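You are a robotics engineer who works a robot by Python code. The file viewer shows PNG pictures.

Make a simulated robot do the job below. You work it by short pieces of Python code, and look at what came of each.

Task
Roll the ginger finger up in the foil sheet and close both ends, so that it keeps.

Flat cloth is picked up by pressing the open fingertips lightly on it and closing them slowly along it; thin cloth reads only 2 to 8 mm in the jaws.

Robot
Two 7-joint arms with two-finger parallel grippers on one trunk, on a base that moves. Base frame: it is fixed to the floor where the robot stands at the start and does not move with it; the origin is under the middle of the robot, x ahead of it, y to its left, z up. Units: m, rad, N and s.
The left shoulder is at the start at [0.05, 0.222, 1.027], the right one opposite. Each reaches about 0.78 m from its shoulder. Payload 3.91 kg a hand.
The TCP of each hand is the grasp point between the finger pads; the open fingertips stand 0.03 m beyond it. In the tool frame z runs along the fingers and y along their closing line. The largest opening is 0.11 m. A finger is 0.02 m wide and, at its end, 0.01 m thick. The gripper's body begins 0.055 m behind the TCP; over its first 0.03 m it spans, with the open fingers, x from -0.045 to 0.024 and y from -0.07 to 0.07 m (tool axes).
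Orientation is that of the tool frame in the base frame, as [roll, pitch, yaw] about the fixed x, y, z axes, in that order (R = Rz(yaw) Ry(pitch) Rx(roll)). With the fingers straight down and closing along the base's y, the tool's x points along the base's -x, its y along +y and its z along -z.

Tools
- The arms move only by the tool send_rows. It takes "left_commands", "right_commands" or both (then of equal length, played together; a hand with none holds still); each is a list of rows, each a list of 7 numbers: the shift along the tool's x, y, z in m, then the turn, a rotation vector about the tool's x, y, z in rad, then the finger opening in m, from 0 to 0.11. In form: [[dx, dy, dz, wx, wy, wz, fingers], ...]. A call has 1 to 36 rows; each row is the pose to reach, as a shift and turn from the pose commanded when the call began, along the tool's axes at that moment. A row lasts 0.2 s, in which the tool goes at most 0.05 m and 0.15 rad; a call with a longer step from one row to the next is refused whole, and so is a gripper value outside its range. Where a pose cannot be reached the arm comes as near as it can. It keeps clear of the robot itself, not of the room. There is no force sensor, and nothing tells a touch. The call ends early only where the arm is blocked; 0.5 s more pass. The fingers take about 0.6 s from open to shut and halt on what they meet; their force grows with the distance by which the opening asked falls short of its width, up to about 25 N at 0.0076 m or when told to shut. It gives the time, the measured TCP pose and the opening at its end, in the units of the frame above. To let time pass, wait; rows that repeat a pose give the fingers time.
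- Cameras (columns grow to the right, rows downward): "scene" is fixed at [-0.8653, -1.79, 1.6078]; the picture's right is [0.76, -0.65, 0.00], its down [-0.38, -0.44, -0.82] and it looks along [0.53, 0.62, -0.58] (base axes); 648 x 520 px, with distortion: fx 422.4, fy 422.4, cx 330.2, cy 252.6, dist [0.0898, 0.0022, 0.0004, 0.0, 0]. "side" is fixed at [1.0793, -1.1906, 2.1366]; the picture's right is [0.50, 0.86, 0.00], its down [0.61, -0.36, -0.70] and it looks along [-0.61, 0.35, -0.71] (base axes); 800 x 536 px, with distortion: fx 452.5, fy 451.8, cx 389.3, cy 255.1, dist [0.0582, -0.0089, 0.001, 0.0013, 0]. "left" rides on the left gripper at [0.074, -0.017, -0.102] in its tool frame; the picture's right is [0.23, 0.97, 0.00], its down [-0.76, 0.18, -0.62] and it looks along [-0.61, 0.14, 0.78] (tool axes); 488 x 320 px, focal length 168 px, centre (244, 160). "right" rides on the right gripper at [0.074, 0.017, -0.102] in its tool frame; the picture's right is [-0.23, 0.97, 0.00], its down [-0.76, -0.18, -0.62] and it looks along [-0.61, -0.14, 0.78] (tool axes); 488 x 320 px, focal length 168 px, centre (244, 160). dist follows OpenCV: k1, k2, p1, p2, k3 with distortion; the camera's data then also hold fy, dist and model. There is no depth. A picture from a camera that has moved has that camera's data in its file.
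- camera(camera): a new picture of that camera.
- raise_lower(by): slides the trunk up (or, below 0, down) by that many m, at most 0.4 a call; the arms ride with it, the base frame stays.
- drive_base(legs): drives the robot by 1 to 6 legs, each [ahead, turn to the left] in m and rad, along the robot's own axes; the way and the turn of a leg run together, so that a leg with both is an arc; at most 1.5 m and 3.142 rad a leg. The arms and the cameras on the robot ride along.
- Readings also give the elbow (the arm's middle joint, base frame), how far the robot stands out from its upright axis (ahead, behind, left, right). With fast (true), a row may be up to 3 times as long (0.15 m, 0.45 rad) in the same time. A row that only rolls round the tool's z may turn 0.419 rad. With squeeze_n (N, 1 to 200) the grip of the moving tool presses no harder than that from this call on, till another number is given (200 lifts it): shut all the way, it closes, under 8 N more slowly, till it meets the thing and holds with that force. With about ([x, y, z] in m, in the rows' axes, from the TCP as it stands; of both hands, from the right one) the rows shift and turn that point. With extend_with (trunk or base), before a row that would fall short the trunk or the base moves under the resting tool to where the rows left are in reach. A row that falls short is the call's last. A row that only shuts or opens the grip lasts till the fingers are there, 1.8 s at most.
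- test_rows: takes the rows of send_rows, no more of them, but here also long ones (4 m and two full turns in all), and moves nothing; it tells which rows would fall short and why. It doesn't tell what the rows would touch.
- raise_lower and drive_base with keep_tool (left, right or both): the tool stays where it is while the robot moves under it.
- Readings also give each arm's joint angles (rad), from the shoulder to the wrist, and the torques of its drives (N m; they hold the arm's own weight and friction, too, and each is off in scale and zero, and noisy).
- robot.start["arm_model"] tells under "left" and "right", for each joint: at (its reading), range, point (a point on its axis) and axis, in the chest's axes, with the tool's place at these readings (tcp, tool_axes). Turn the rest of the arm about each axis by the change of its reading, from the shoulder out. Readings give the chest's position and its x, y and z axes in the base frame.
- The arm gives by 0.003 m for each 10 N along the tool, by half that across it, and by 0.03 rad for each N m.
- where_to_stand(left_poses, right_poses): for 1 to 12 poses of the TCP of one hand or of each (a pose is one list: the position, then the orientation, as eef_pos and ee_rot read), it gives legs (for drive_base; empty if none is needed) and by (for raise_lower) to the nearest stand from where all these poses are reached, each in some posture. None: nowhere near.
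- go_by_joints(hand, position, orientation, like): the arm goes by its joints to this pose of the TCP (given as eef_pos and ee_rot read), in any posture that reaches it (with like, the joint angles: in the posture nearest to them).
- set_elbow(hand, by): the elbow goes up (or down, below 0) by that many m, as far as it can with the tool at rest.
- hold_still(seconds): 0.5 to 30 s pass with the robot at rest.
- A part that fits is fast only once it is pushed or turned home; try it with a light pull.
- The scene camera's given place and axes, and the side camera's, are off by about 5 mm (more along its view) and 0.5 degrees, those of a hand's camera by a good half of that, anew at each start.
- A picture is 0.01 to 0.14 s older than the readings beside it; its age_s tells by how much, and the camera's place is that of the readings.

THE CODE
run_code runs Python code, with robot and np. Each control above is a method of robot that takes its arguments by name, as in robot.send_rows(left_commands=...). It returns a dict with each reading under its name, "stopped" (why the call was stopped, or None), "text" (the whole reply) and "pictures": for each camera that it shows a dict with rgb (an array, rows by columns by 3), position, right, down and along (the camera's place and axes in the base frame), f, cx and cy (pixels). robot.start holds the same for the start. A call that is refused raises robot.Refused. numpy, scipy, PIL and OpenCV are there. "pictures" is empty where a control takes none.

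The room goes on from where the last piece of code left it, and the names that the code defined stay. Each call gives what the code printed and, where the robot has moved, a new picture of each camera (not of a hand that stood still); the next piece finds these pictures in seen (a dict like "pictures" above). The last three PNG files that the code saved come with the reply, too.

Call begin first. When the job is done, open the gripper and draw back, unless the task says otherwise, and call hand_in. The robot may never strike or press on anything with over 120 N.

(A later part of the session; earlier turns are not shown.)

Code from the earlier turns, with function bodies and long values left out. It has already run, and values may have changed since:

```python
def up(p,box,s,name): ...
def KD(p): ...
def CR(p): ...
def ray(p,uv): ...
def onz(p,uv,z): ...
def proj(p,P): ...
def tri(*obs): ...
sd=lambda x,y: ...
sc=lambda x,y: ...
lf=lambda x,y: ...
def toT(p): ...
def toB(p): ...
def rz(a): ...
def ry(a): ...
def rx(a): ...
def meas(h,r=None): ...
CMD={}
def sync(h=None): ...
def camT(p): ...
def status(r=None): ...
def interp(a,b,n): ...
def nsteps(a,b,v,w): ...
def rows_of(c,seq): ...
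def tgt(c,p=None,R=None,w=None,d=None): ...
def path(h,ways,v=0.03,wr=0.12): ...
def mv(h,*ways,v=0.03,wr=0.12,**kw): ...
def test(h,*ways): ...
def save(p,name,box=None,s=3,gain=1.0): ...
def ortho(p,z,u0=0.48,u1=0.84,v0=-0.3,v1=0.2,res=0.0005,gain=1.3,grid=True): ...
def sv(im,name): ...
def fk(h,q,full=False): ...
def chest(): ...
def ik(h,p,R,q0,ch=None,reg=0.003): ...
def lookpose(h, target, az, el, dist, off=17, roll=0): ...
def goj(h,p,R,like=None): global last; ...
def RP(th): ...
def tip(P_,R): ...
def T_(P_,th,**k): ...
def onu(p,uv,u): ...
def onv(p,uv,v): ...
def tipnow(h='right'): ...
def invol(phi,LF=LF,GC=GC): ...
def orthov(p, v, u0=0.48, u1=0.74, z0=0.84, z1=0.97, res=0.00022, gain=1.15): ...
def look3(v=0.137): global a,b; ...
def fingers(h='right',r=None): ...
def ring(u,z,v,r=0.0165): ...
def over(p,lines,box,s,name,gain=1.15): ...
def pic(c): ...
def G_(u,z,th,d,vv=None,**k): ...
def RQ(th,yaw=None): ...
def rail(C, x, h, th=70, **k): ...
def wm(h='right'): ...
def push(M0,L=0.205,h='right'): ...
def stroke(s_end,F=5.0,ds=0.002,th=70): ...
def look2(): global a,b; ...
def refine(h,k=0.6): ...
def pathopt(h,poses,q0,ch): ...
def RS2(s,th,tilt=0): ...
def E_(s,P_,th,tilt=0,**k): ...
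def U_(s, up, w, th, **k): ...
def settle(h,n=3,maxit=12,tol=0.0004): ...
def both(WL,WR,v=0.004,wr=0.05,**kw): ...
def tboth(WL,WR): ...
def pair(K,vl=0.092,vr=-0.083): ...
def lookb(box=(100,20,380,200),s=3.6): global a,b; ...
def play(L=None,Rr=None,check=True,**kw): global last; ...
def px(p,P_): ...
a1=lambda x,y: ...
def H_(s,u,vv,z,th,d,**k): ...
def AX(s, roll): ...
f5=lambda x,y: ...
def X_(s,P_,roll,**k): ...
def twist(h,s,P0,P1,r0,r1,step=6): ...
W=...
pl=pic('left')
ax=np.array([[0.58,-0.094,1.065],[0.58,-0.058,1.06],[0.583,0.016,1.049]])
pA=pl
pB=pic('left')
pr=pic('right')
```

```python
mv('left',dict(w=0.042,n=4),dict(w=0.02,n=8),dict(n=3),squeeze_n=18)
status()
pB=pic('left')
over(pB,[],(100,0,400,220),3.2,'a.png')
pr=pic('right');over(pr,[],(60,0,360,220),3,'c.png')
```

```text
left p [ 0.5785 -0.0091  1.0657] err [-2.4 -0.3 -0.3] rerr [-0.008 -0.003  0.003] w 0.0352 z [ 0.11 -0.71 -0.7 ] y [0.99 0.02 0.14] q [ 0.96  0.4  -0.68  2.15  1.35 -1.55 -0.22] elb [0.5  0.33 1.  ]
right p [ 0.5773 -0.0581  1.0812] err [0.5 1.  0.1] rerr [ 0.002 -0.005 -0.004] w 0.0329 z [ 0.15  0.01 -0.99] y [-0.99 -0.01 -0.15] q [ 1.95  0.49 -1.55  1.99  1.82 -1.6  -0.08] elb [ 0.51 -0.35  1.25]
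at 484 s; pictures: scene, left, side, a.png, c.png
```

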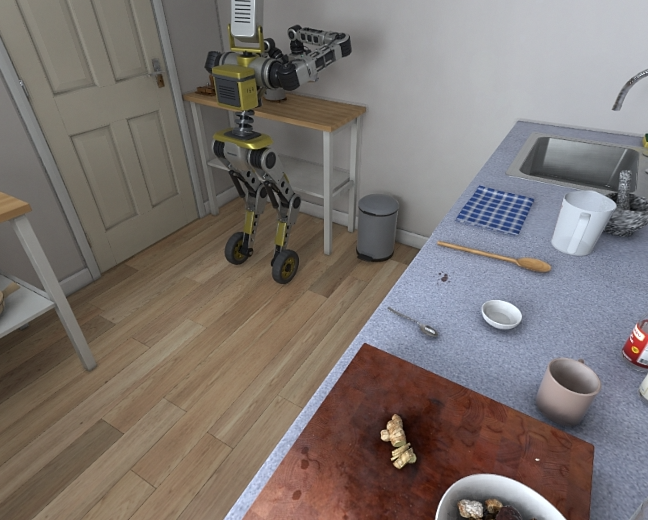

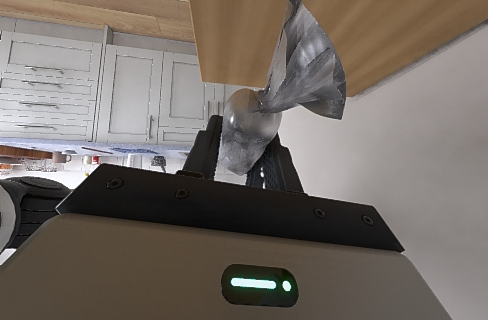

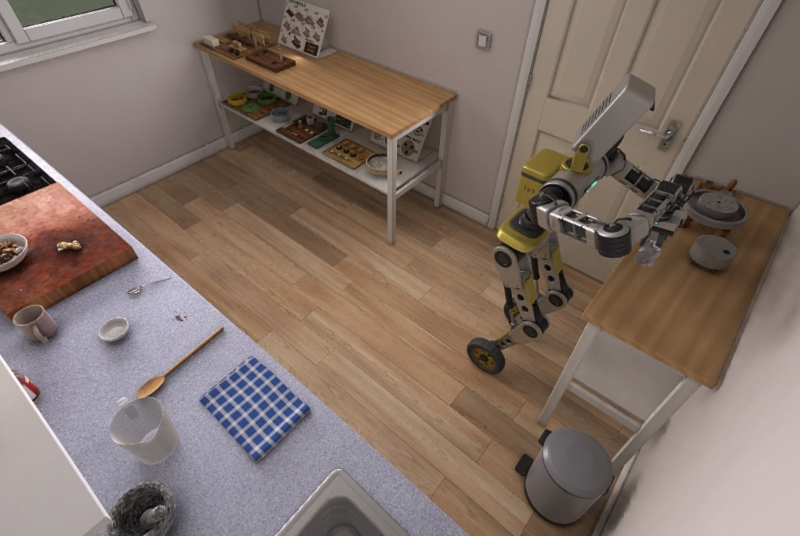

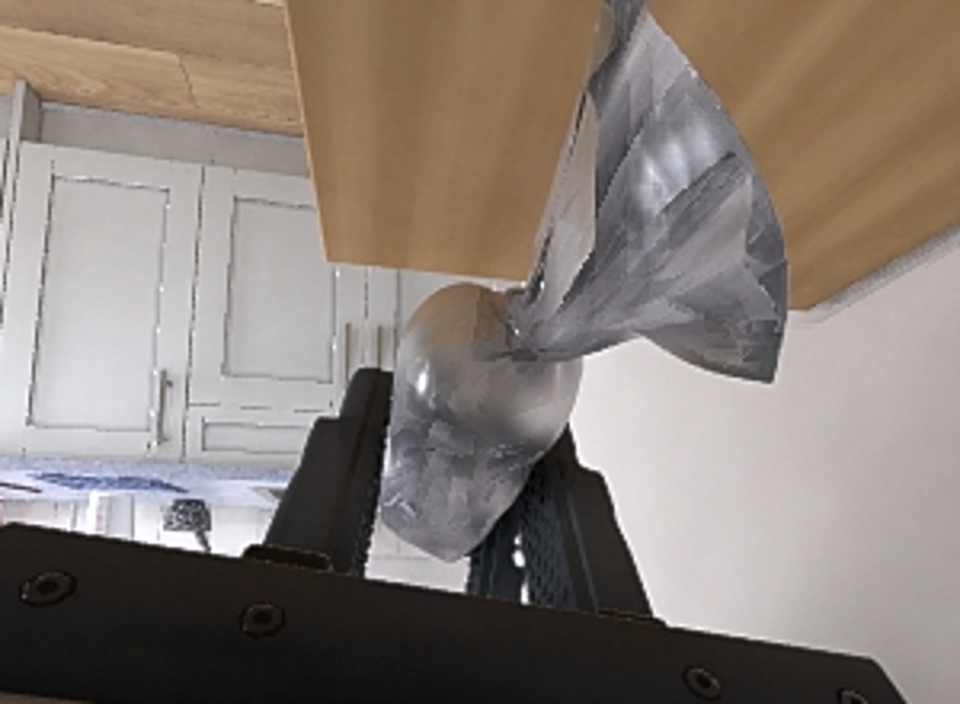

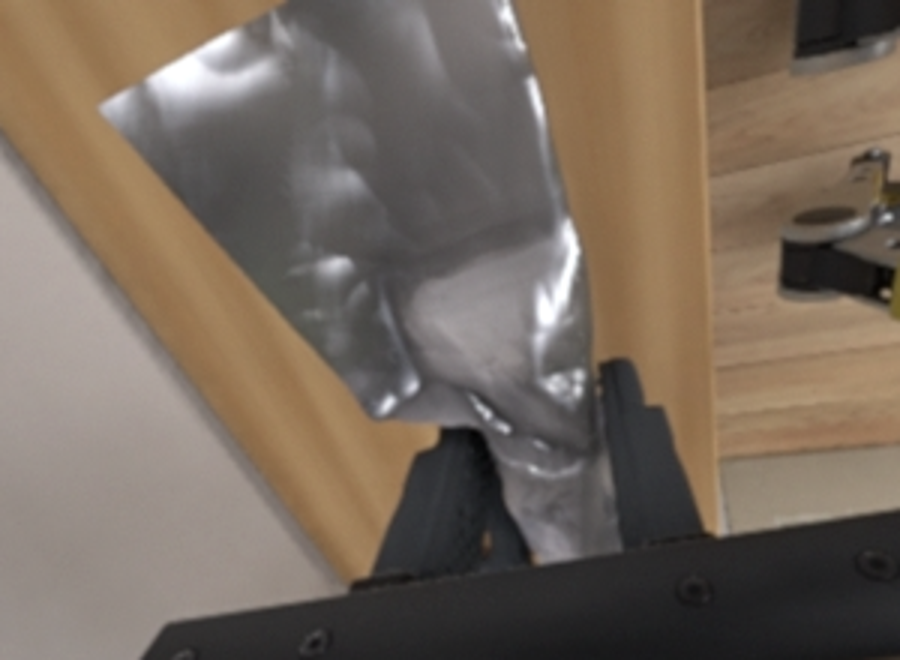

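```python
mv('left',dict(d=[-0.0025,0,0],n=3))
print(CMD['right'][2])
mv('right',dict(w=0.028,n=2),dict(w=0.040,n=8))
status()
mv('right',dict(w=0.075,n=6))
status()
pB=pic('left')
over(pB,[],(100,0,400,220),3.2,'a.png')
pr=pic('right');over(pr,[],(60,0,360,220),3,'c.png')
```

```text
0.0
left p [ 0.5775 -0.0091  1.0651] err [-0.8 -0.3 -0.9] rerr [-0.008 -0.004  0.005] w 0.0352 z [ 0.11 -0.71 -0.7 ] y [0.99 0.02 0.14] q [ 0.96  0.4  -0.68  2.15  1.34 -1.55 -0.21] elb [0.5  0.33 1.  ]
right p [ 0.5764 -0.0582  1.0812] err [-0.4  0.9  0.1] rerr [-0.001  0.001  0.001] w 0.0387 z [ 0.14  0.   -0.99] y [-0.99 -0.02 -0.14] q [ 1.95  0.49 -1.54  1.99  1.82 -1.61 -0.08] elb [ 0.51 -0.35  1.25]
left p [ 0.5775 -0.0091  1.0651] err [-0.8 -0.3 -0.9] rerr [-0.008 -0.004  0.005] w 0.0352 z [ 0.11 -0.71 -0.7 ] y [0.99 0.02 0.14] q [ 0.96  0.4  -0.68  2.15  1.34 -1.55 -0.21] elb [0.5  0.33 1.  ]
right p [ 0.5767 -0.0582  1.0812] err [-0.1  0.9  0.1] rerr [-0.001  0.001  0.001] w 0.0747 z [ 0.14  0.   -0.99] y [-0.99 -0.02 -0.14] q [ 1.95  0.49 -1.54  1.99  1.82 -1.61 -0.08] elb [ 0.51 -0.35  1.25]
at 489 s; pictures: scene, right, side, a.png, c.png
```

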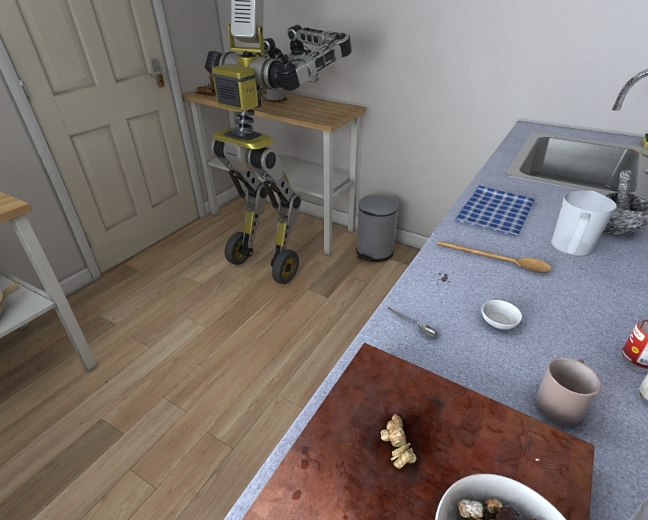

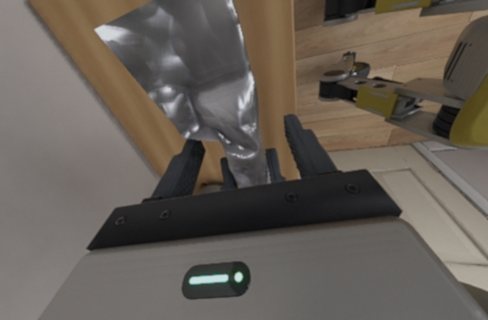

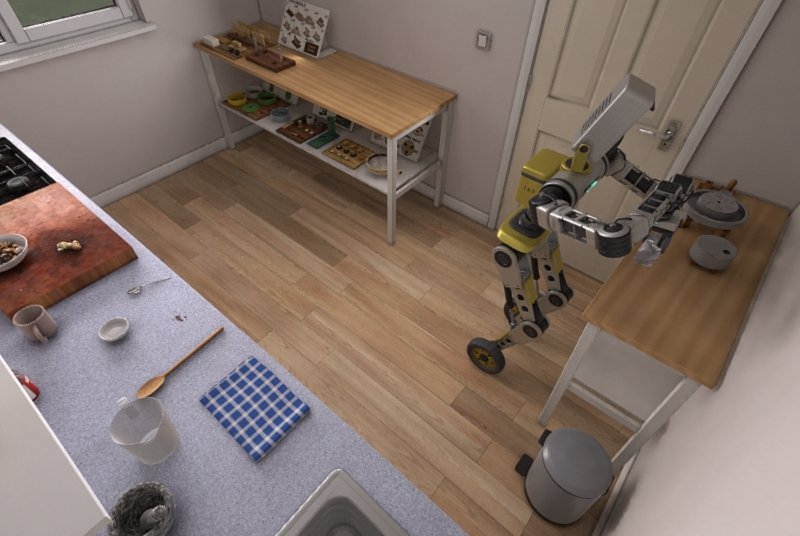

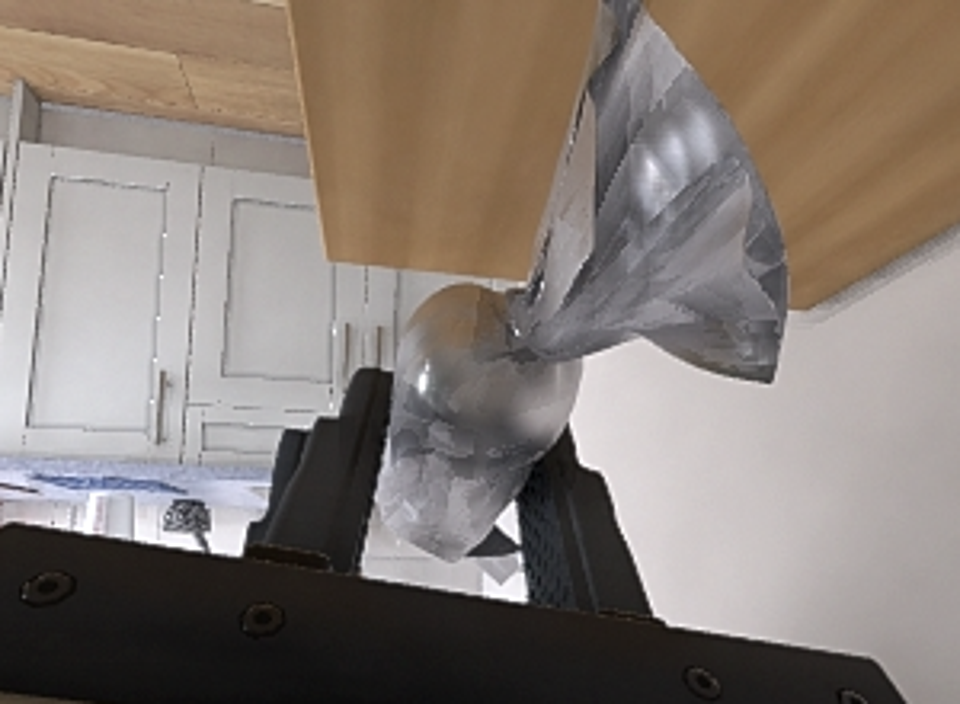

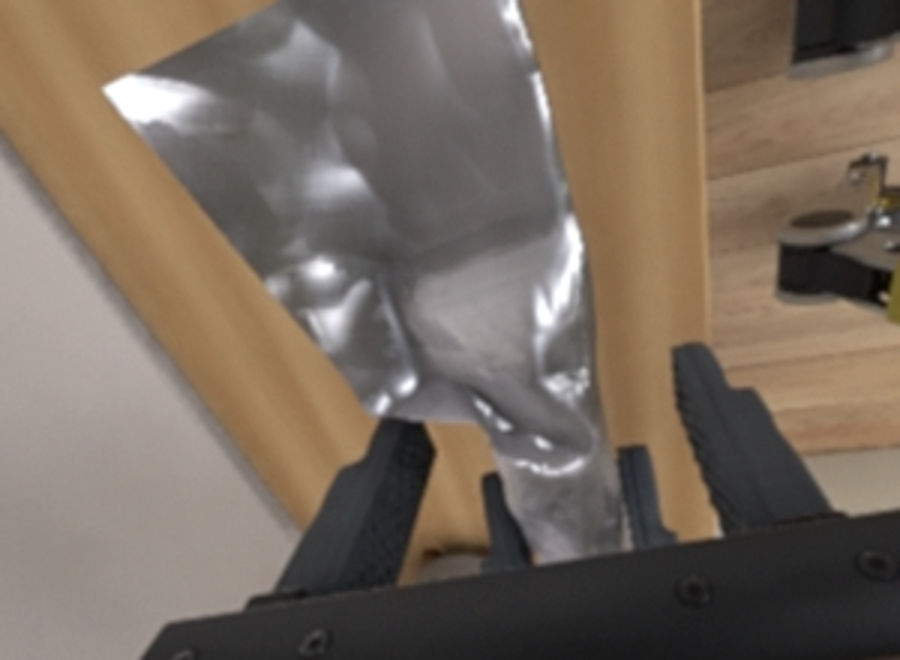

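```python
mv('right',dict(w=0.09,n=2),E_(-1,[0.573,-0.062,1.115],8,0),v=0.012)
p1=pic('right');over(p1,[],(100,0,400,220),3,'a.png')
W=[E_(-1,[0.573,-0.11,1.13],8,30),E_(-1,[0.58,-0.16,1.115],8,60)]
print(test('right',*W,X_(-1,[0.585,-0.185,1.07],0)))
mv('right',*W,v=0.015,wr=0.1)
p2=pic('right');over(p2,[],(100,0,400,220),3,'b.png')
mv('right',E_(-1,[0.585,-0.19,1.10],8,75),X_(-1,[0.585,-0.19,1.07],0),v=0.015,wr=0.1)
p3=pic('right');over(p3,[],(100,0,400,220),3,'c.png')
status()
```

```text
every row is in reach
None
left p [ 0.5787 -0.0086  1.0651] err [ 0.3  0.2 -0.9] rerr [-0.007 -0.005  0.005] w 0.0352 z [ 0.11 -0.71 -0.7 ] y [0.99 0.02 0.14] q [ 0.98  0.4  -0.67  2.15  1.36 -1.57 -0.2 ] elb [0.5  0.33 1.  ]
right p [ 0.5851 -0.2193  1.0704] err [-0.4  0.7  0.4] rerr [0.    0.001 0.006] w 0.0895 z [-0.02  1.    0.  ] y [-1.   -0.02  0.  ] q [ 0.46  1.29 -0.51  1.86  2.88 -1.18 -1.53] elb [ 0.32 -0.5   1.07]
at 497 s; pictures: scene, right, side, a.png, b.png, c.png
```

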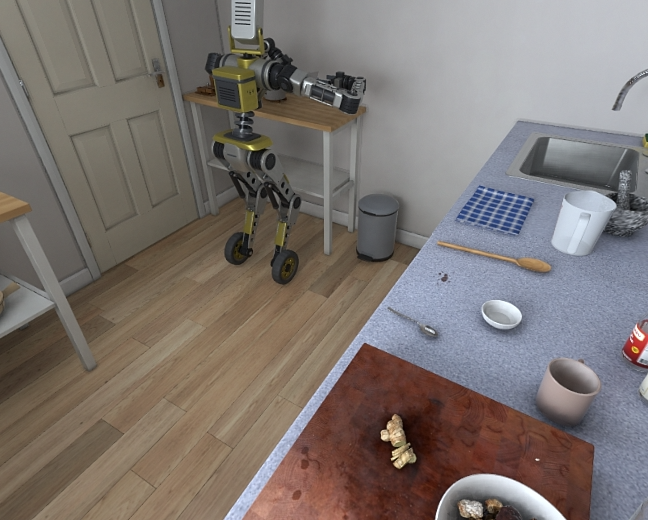

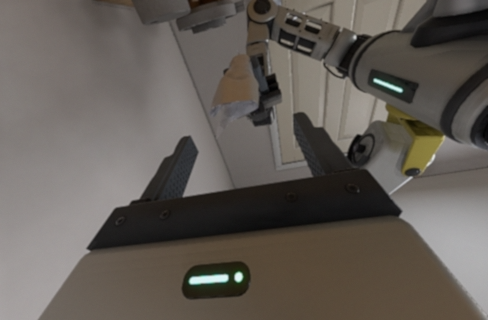

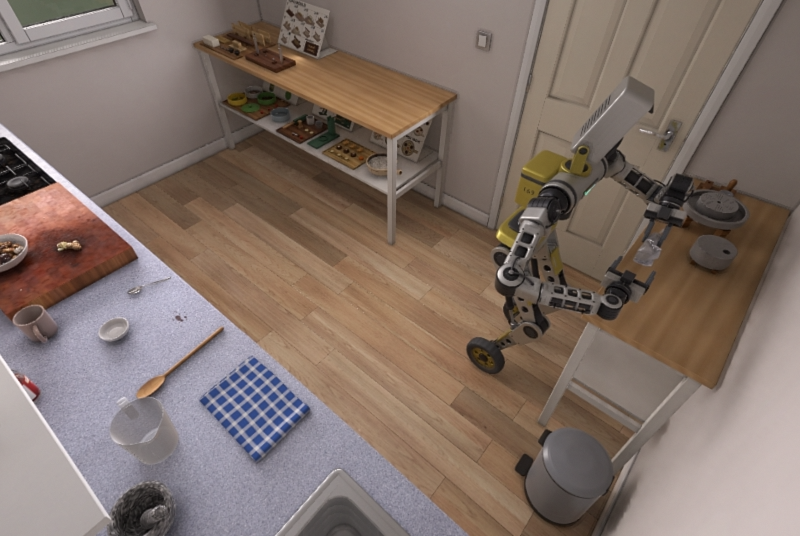

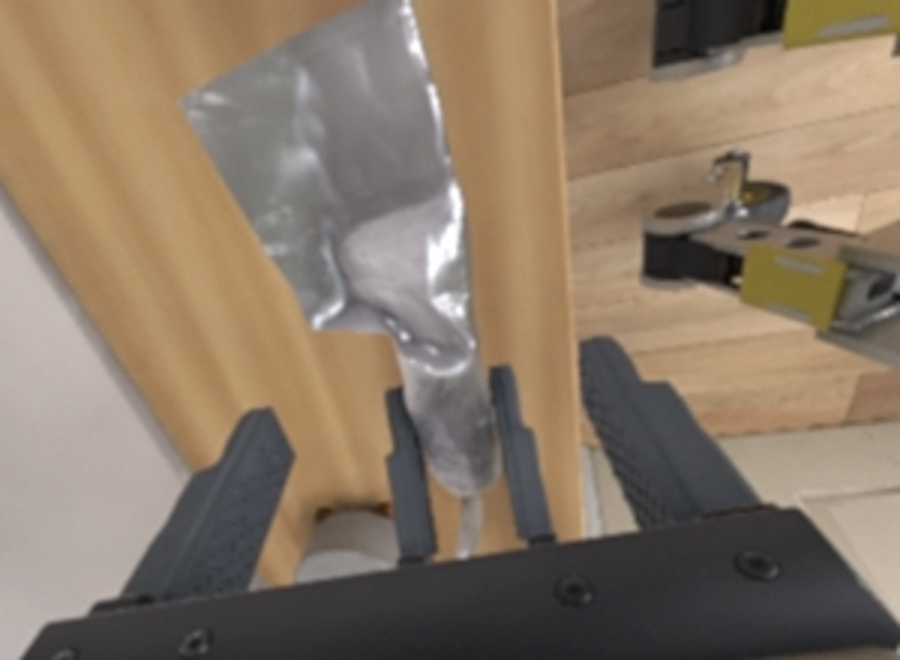

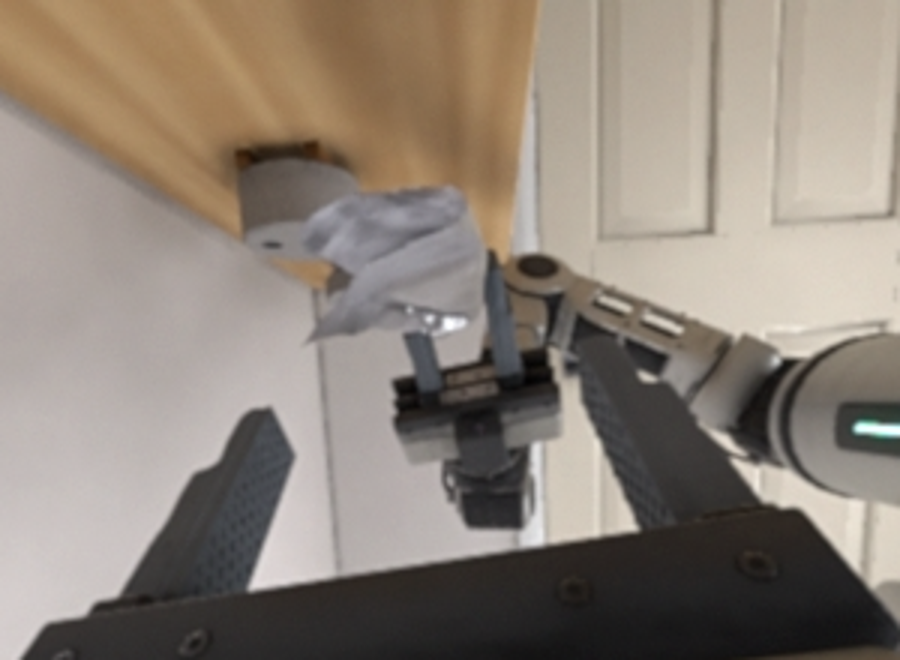

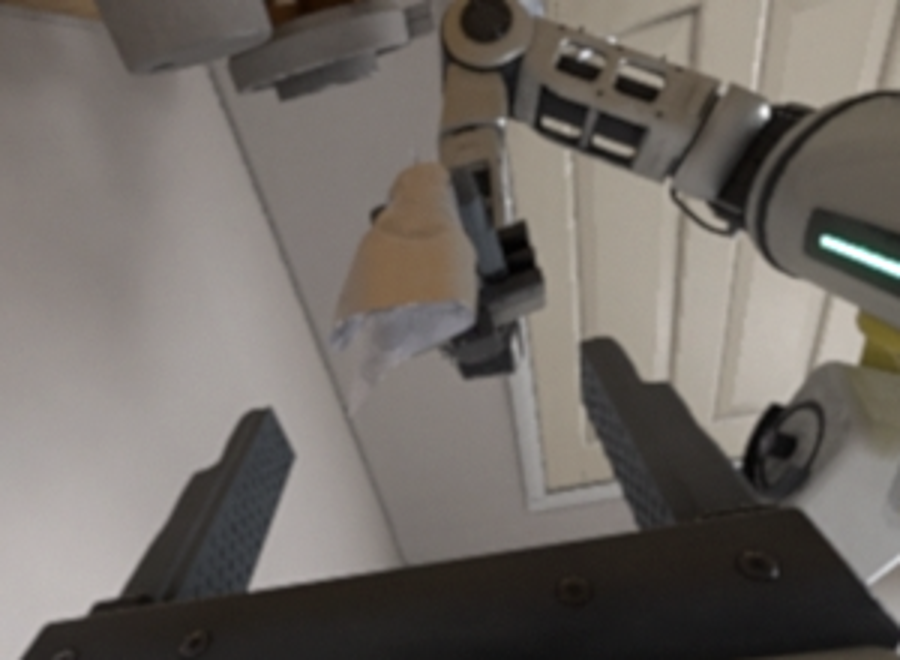

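```python
print('corner',tri((p1,(160.7,33.3)),(p2,(201.7,114.3)),(p3,(217.3,138.3))))
print('tent',tri((p1,(204,110)),(p2,(209,93))))
print('near',tri((p2,(254,68)),(p3,(257,103))))
print('far',tri((p2,(202,78)),(p3,(211.7,111.7))))
a=orthov(p2,-0.165,0.53,0.66,1.02,1.13,0.00016);sv(a,'a.png')
a=ortho(p1,1.075,0.53,0.66,-0.19,0.0,0.00022);sv(a,'b.png')
a=ortho(p3,1.06,0.53,0.66,-0.19,0.0,0.00022);sv(a,'c.png')
```

```text
corner (array([ 0.6246, -0.1434,  1.0934]), [0.0003, 0.0003, 0.0003])
tent (array([ 0.6357, -0.065 ,  1.0531]), [0.0021, 0.0021])
near (array([ 0.5696, -0.1539,  1.0584]), [0.0004, 0.0004])
far (array([ 0.6196, -0.145 ,  1.0596]), [0.0007, 0.0007])
at 497 s; pictures: a.png, b.png, c.png
```

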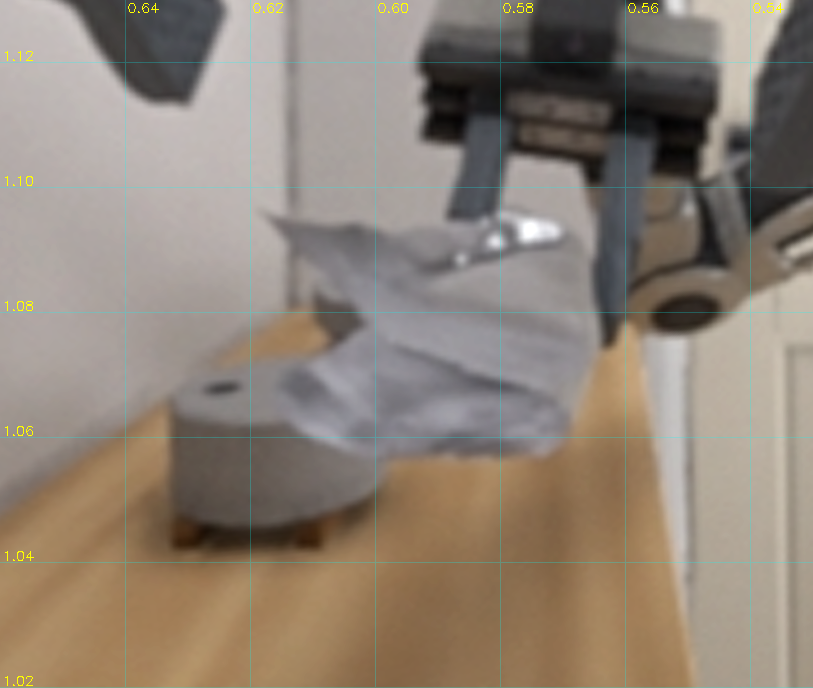

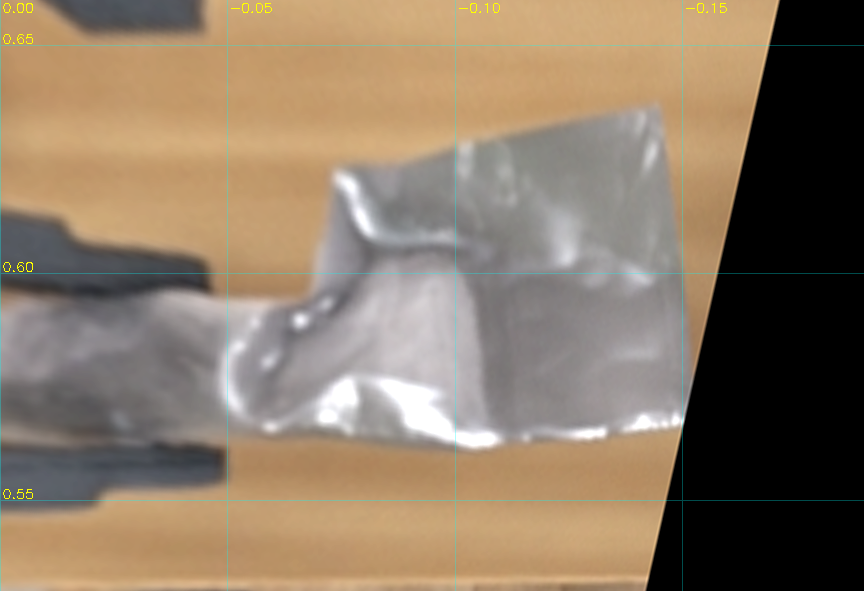

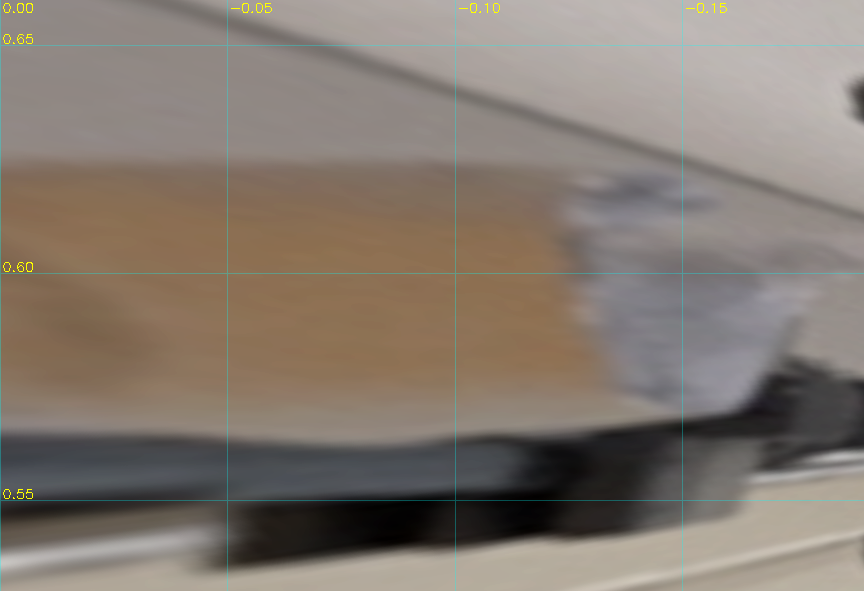

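```python
print(onz(p1,(256.7,165.7),1.05))
mv('right',X_(-1,[0.583,-0.175,1.066],40),X_(-1,[0.583,-0.16,1.066],80),v=0.015,wr=0.12)
p4=pic('right')
ax=np.array([[0.584,-0.15,1.068],[0.582,-0.094,1.064],[0.58,-0.058,1.06],[0.583,0.016,1.049]])
rings=[ax,ring(0.582,1.064,-0.094,0.017),ring(0.58,1.06,-0.058,0.017)]
over(p4,rings,(120,0,360,200),4,'a.png')
status()
ps=pic('side');q=proj(ps,[[0.58,-0.04,1.06]])[0]
over(ps,[],(int(q[0]-50),int(q[1]-45),int(q[0]+50),int(q[1]+45)),9,'c.png')
```

```text
[0.58430949 0.03548436 1.05      ]
left p [ 0.5788 -0.0086  1.065 ] err [ 0.4  0.1 -1. ] rerr [-0.007 -0.005  0.005] w 0.0352 z [ 0.11 -0.71 -0.7 ] y [0.99 0.02 0.14] q [ 0.98  0.4  -0.67  2.15  1.36 -1.57 -0.2 ] elb [0.5  0.33 1.  ]
right p [ 0.5844 -0.1888  1.0663] err [0.9 1.2 0.3] rerr [-0.001  0.009  0.004] w 0.0895 z [-0.02  1.   -0.  ] y [-0.17 -0.    0.99] q [ 0.27  1.   -0.16  1.92  2.54 -1.21  0.17] elb [ 0.32 -0.47  0.99]
at 500 s; pictures: scene, right, side, a.png, c.png
```

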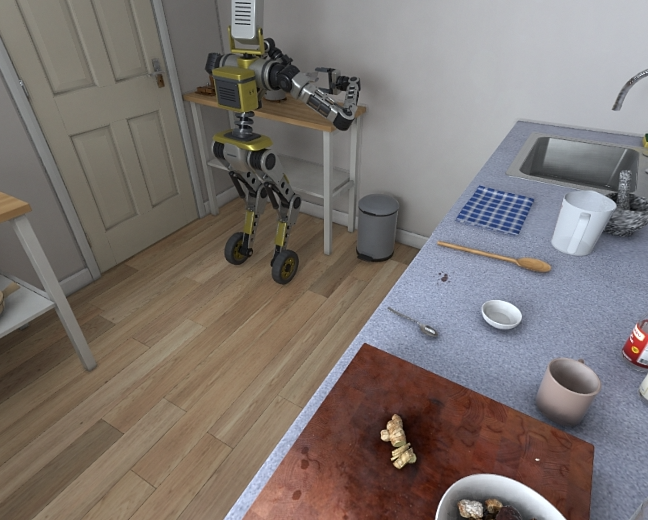

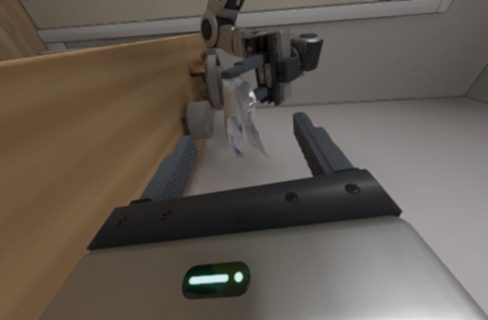

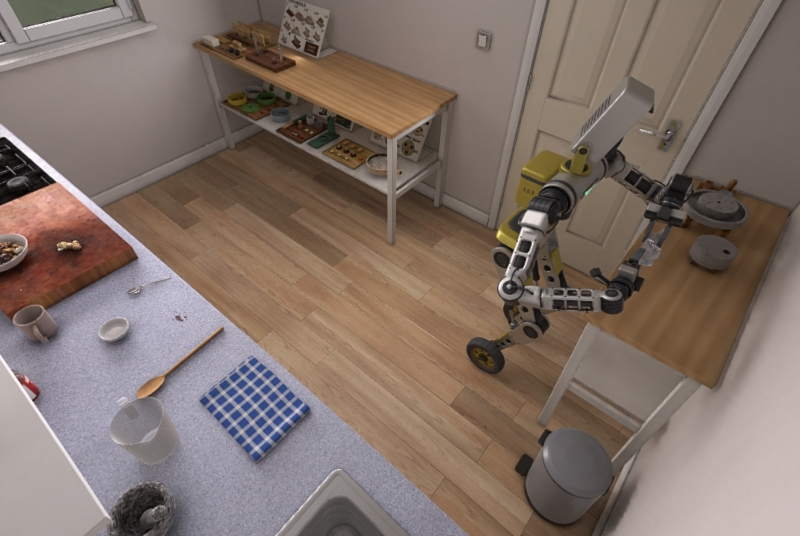

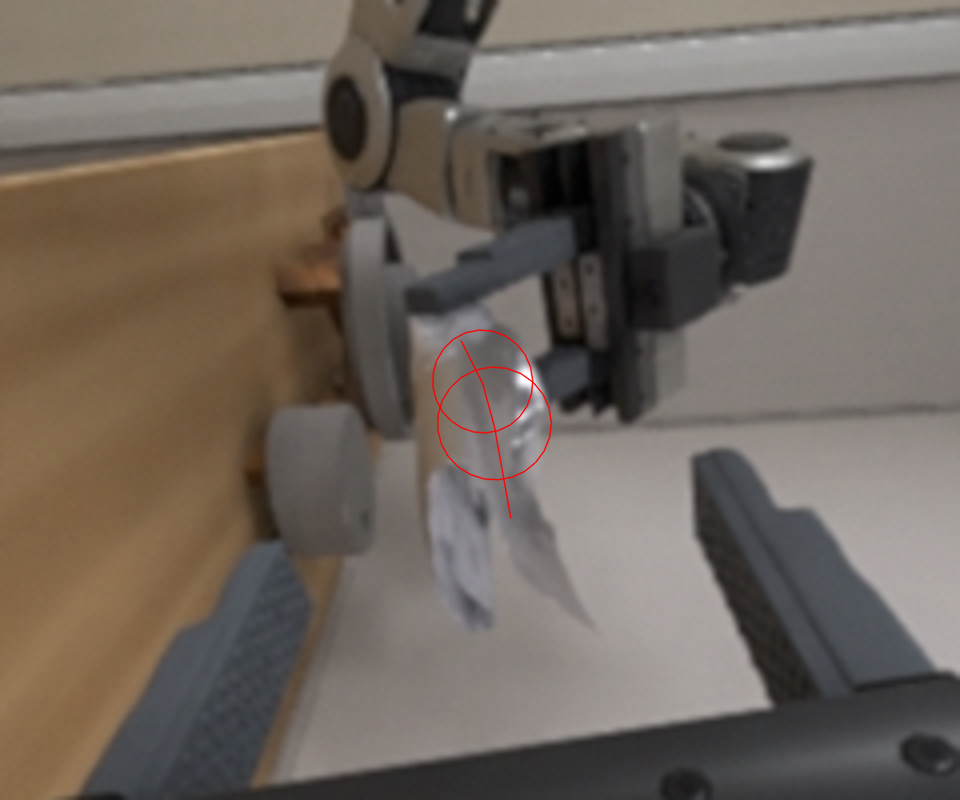

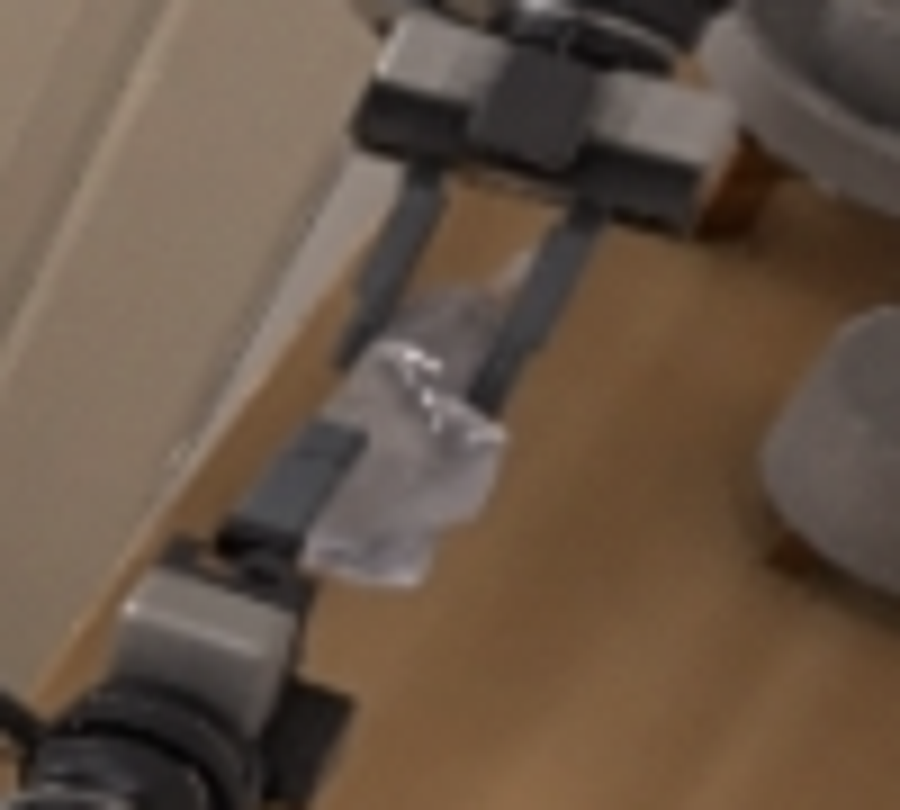

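```python
PR=[0.581,-0.073,1.061]
mv('right',X_(-1,[0.582,-0.15,1.063],90,w=0.08),X_(-1,PR,90),v=0.012)
refine('right',1)
p4=pic('right');over(p4,rings,(120,20,360,220),4,'a.png')
mv('right',dict(w=0.052,n=6))
p5=pic('right');over(p5,[],(120,20,360,220),4,'b.png')
status()
ps=pic('side')
over(ps,[],(int(q[0]-50),int(q[1]-45),int(q[0]+50),int(q[1]+45)),9,'c.png')
```

```text
left p [ 0.5788 -0.0087  1.0651] err [ 0.4  0.  -0.9] rerr [-0.006 -0.006  0.005] w 0.0352 z [ 0.12 -0.71 -0.7 ] y [0.99 0.02 0.14] q [ 0.98  0.4  -0.67  2.15  1.36 -1.57 -0.2 ] elb [0.5  0.33 1.  ]
right p [ 0.5812 -0.1023  1.0614] err [ 0.2 -0.2  0.3] rerr [0. 0. 0.] w 0.0519 z [-0.02  1.    0.  ] y [ 0. -0.  1.] q [ 0.43  0.89 -0.42  2.05  2.36 -0.97  0.44] elb [ 0.36 -0.45  0.97]
at 504 s; pictures: scene, right, side, a.png, b.png, c.png
```

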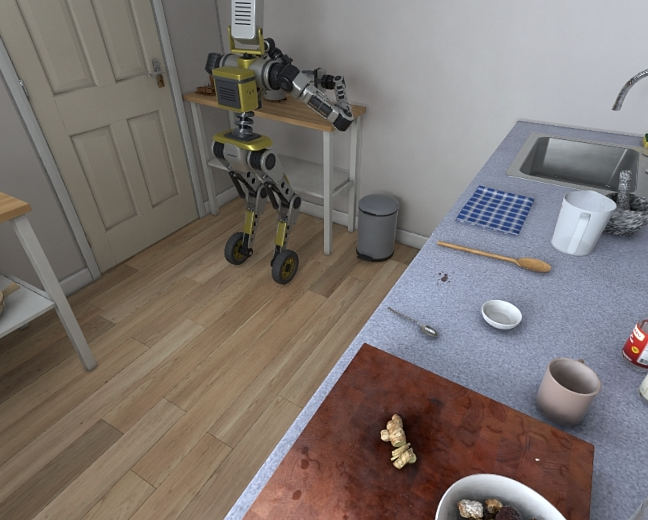

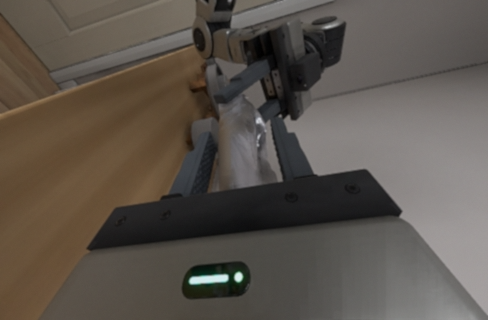

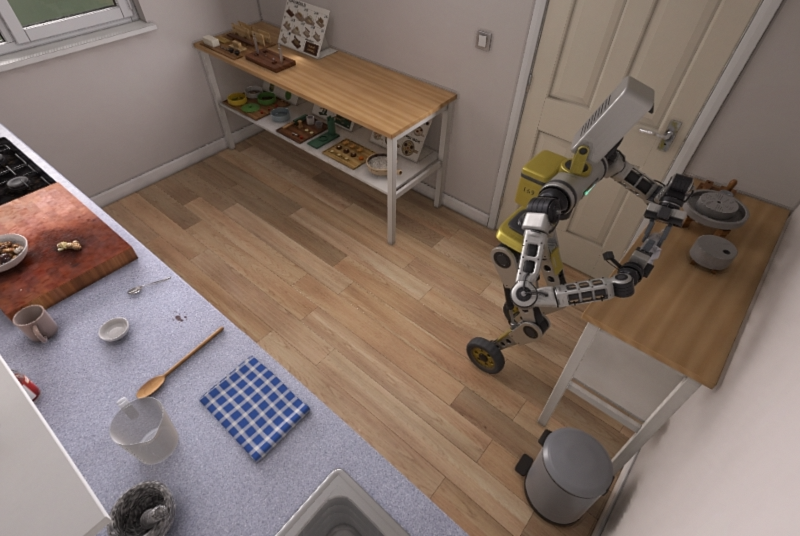

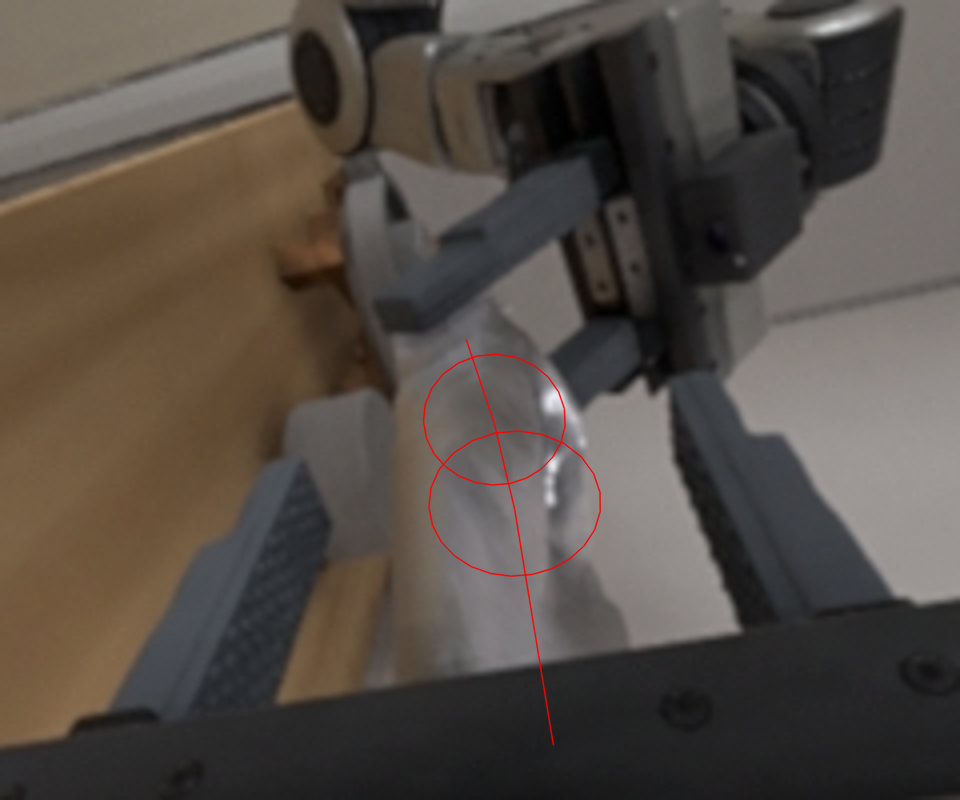

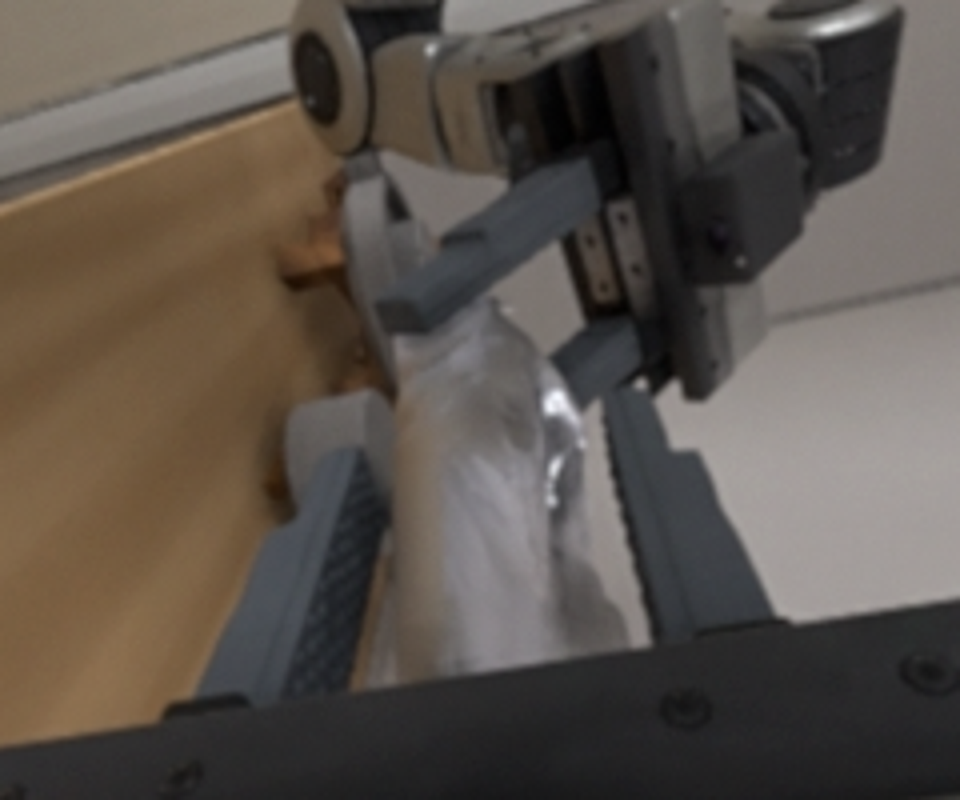

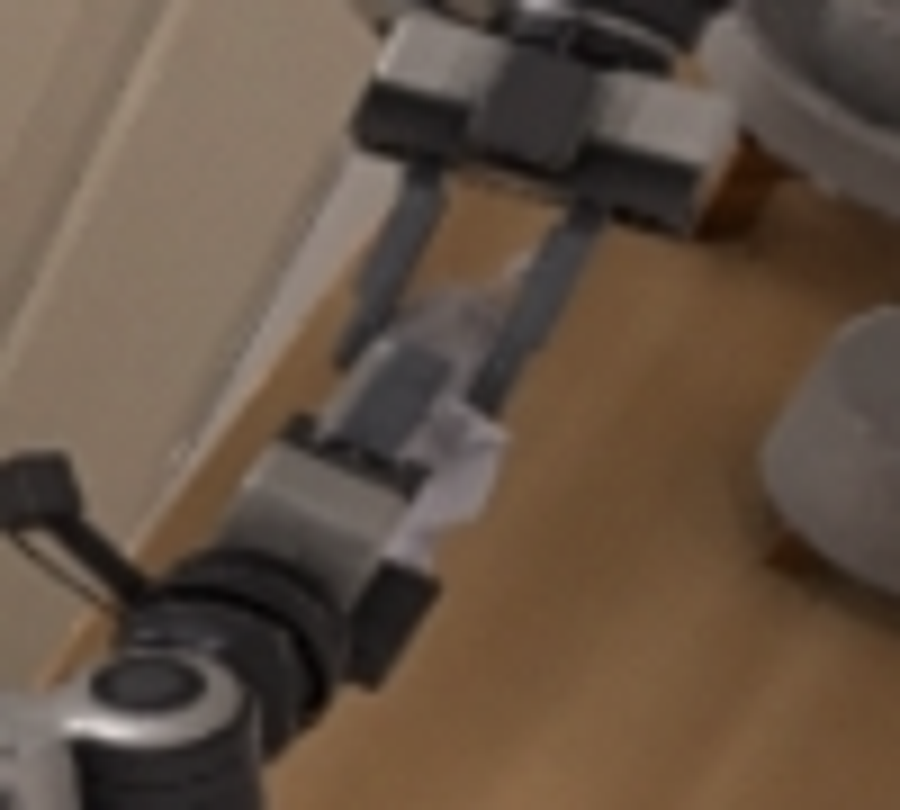

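```python
mv('right',dict(w=0.048,n=2))
twist('right',-1,PR,PR,90,140,step=5)
p4=pic('right');over(p4,[],(120,20,360,220),4,'a.png')
twist('right',-1,PR,PR,140,180,step=5)
p5=pic('right');over(p5,[],(120,20,360,220),4,'b.png')
status()
pl=pic('left');over(pl,[],(130,20,370,220),4,'c.png')
```

```text
left p [ 0.5788 -0.0087  1.065 ] err [ 0.4  0.  -1. ] rerr [-0.004 -0.005  0.006] w 0.0352 z [ 0.11 -0.71 -0.7 ] y [0.99 0.02 0.14] q [ 0.98  0.39 -0.67  2.15  1.36 -1.57 -0.2 ] elb [0.5  0.33 1.  ]
right p [ 0.5819 -0.103   1.061 ] err [ 0.4 -0.   0. ] rerr [-0.003  0.003  0.001] w 0.048 z [-0.02  1.   -0.  ] y [ 1.    0.02 -0.  ] q [ 0.6   1.05 -0.67  2.05  2.59 -0.85  1.83] elb [ 0.37 -0.47  1.02]
at 509 s; pictures: scene, right, side, a.png, b.png, c.png
```

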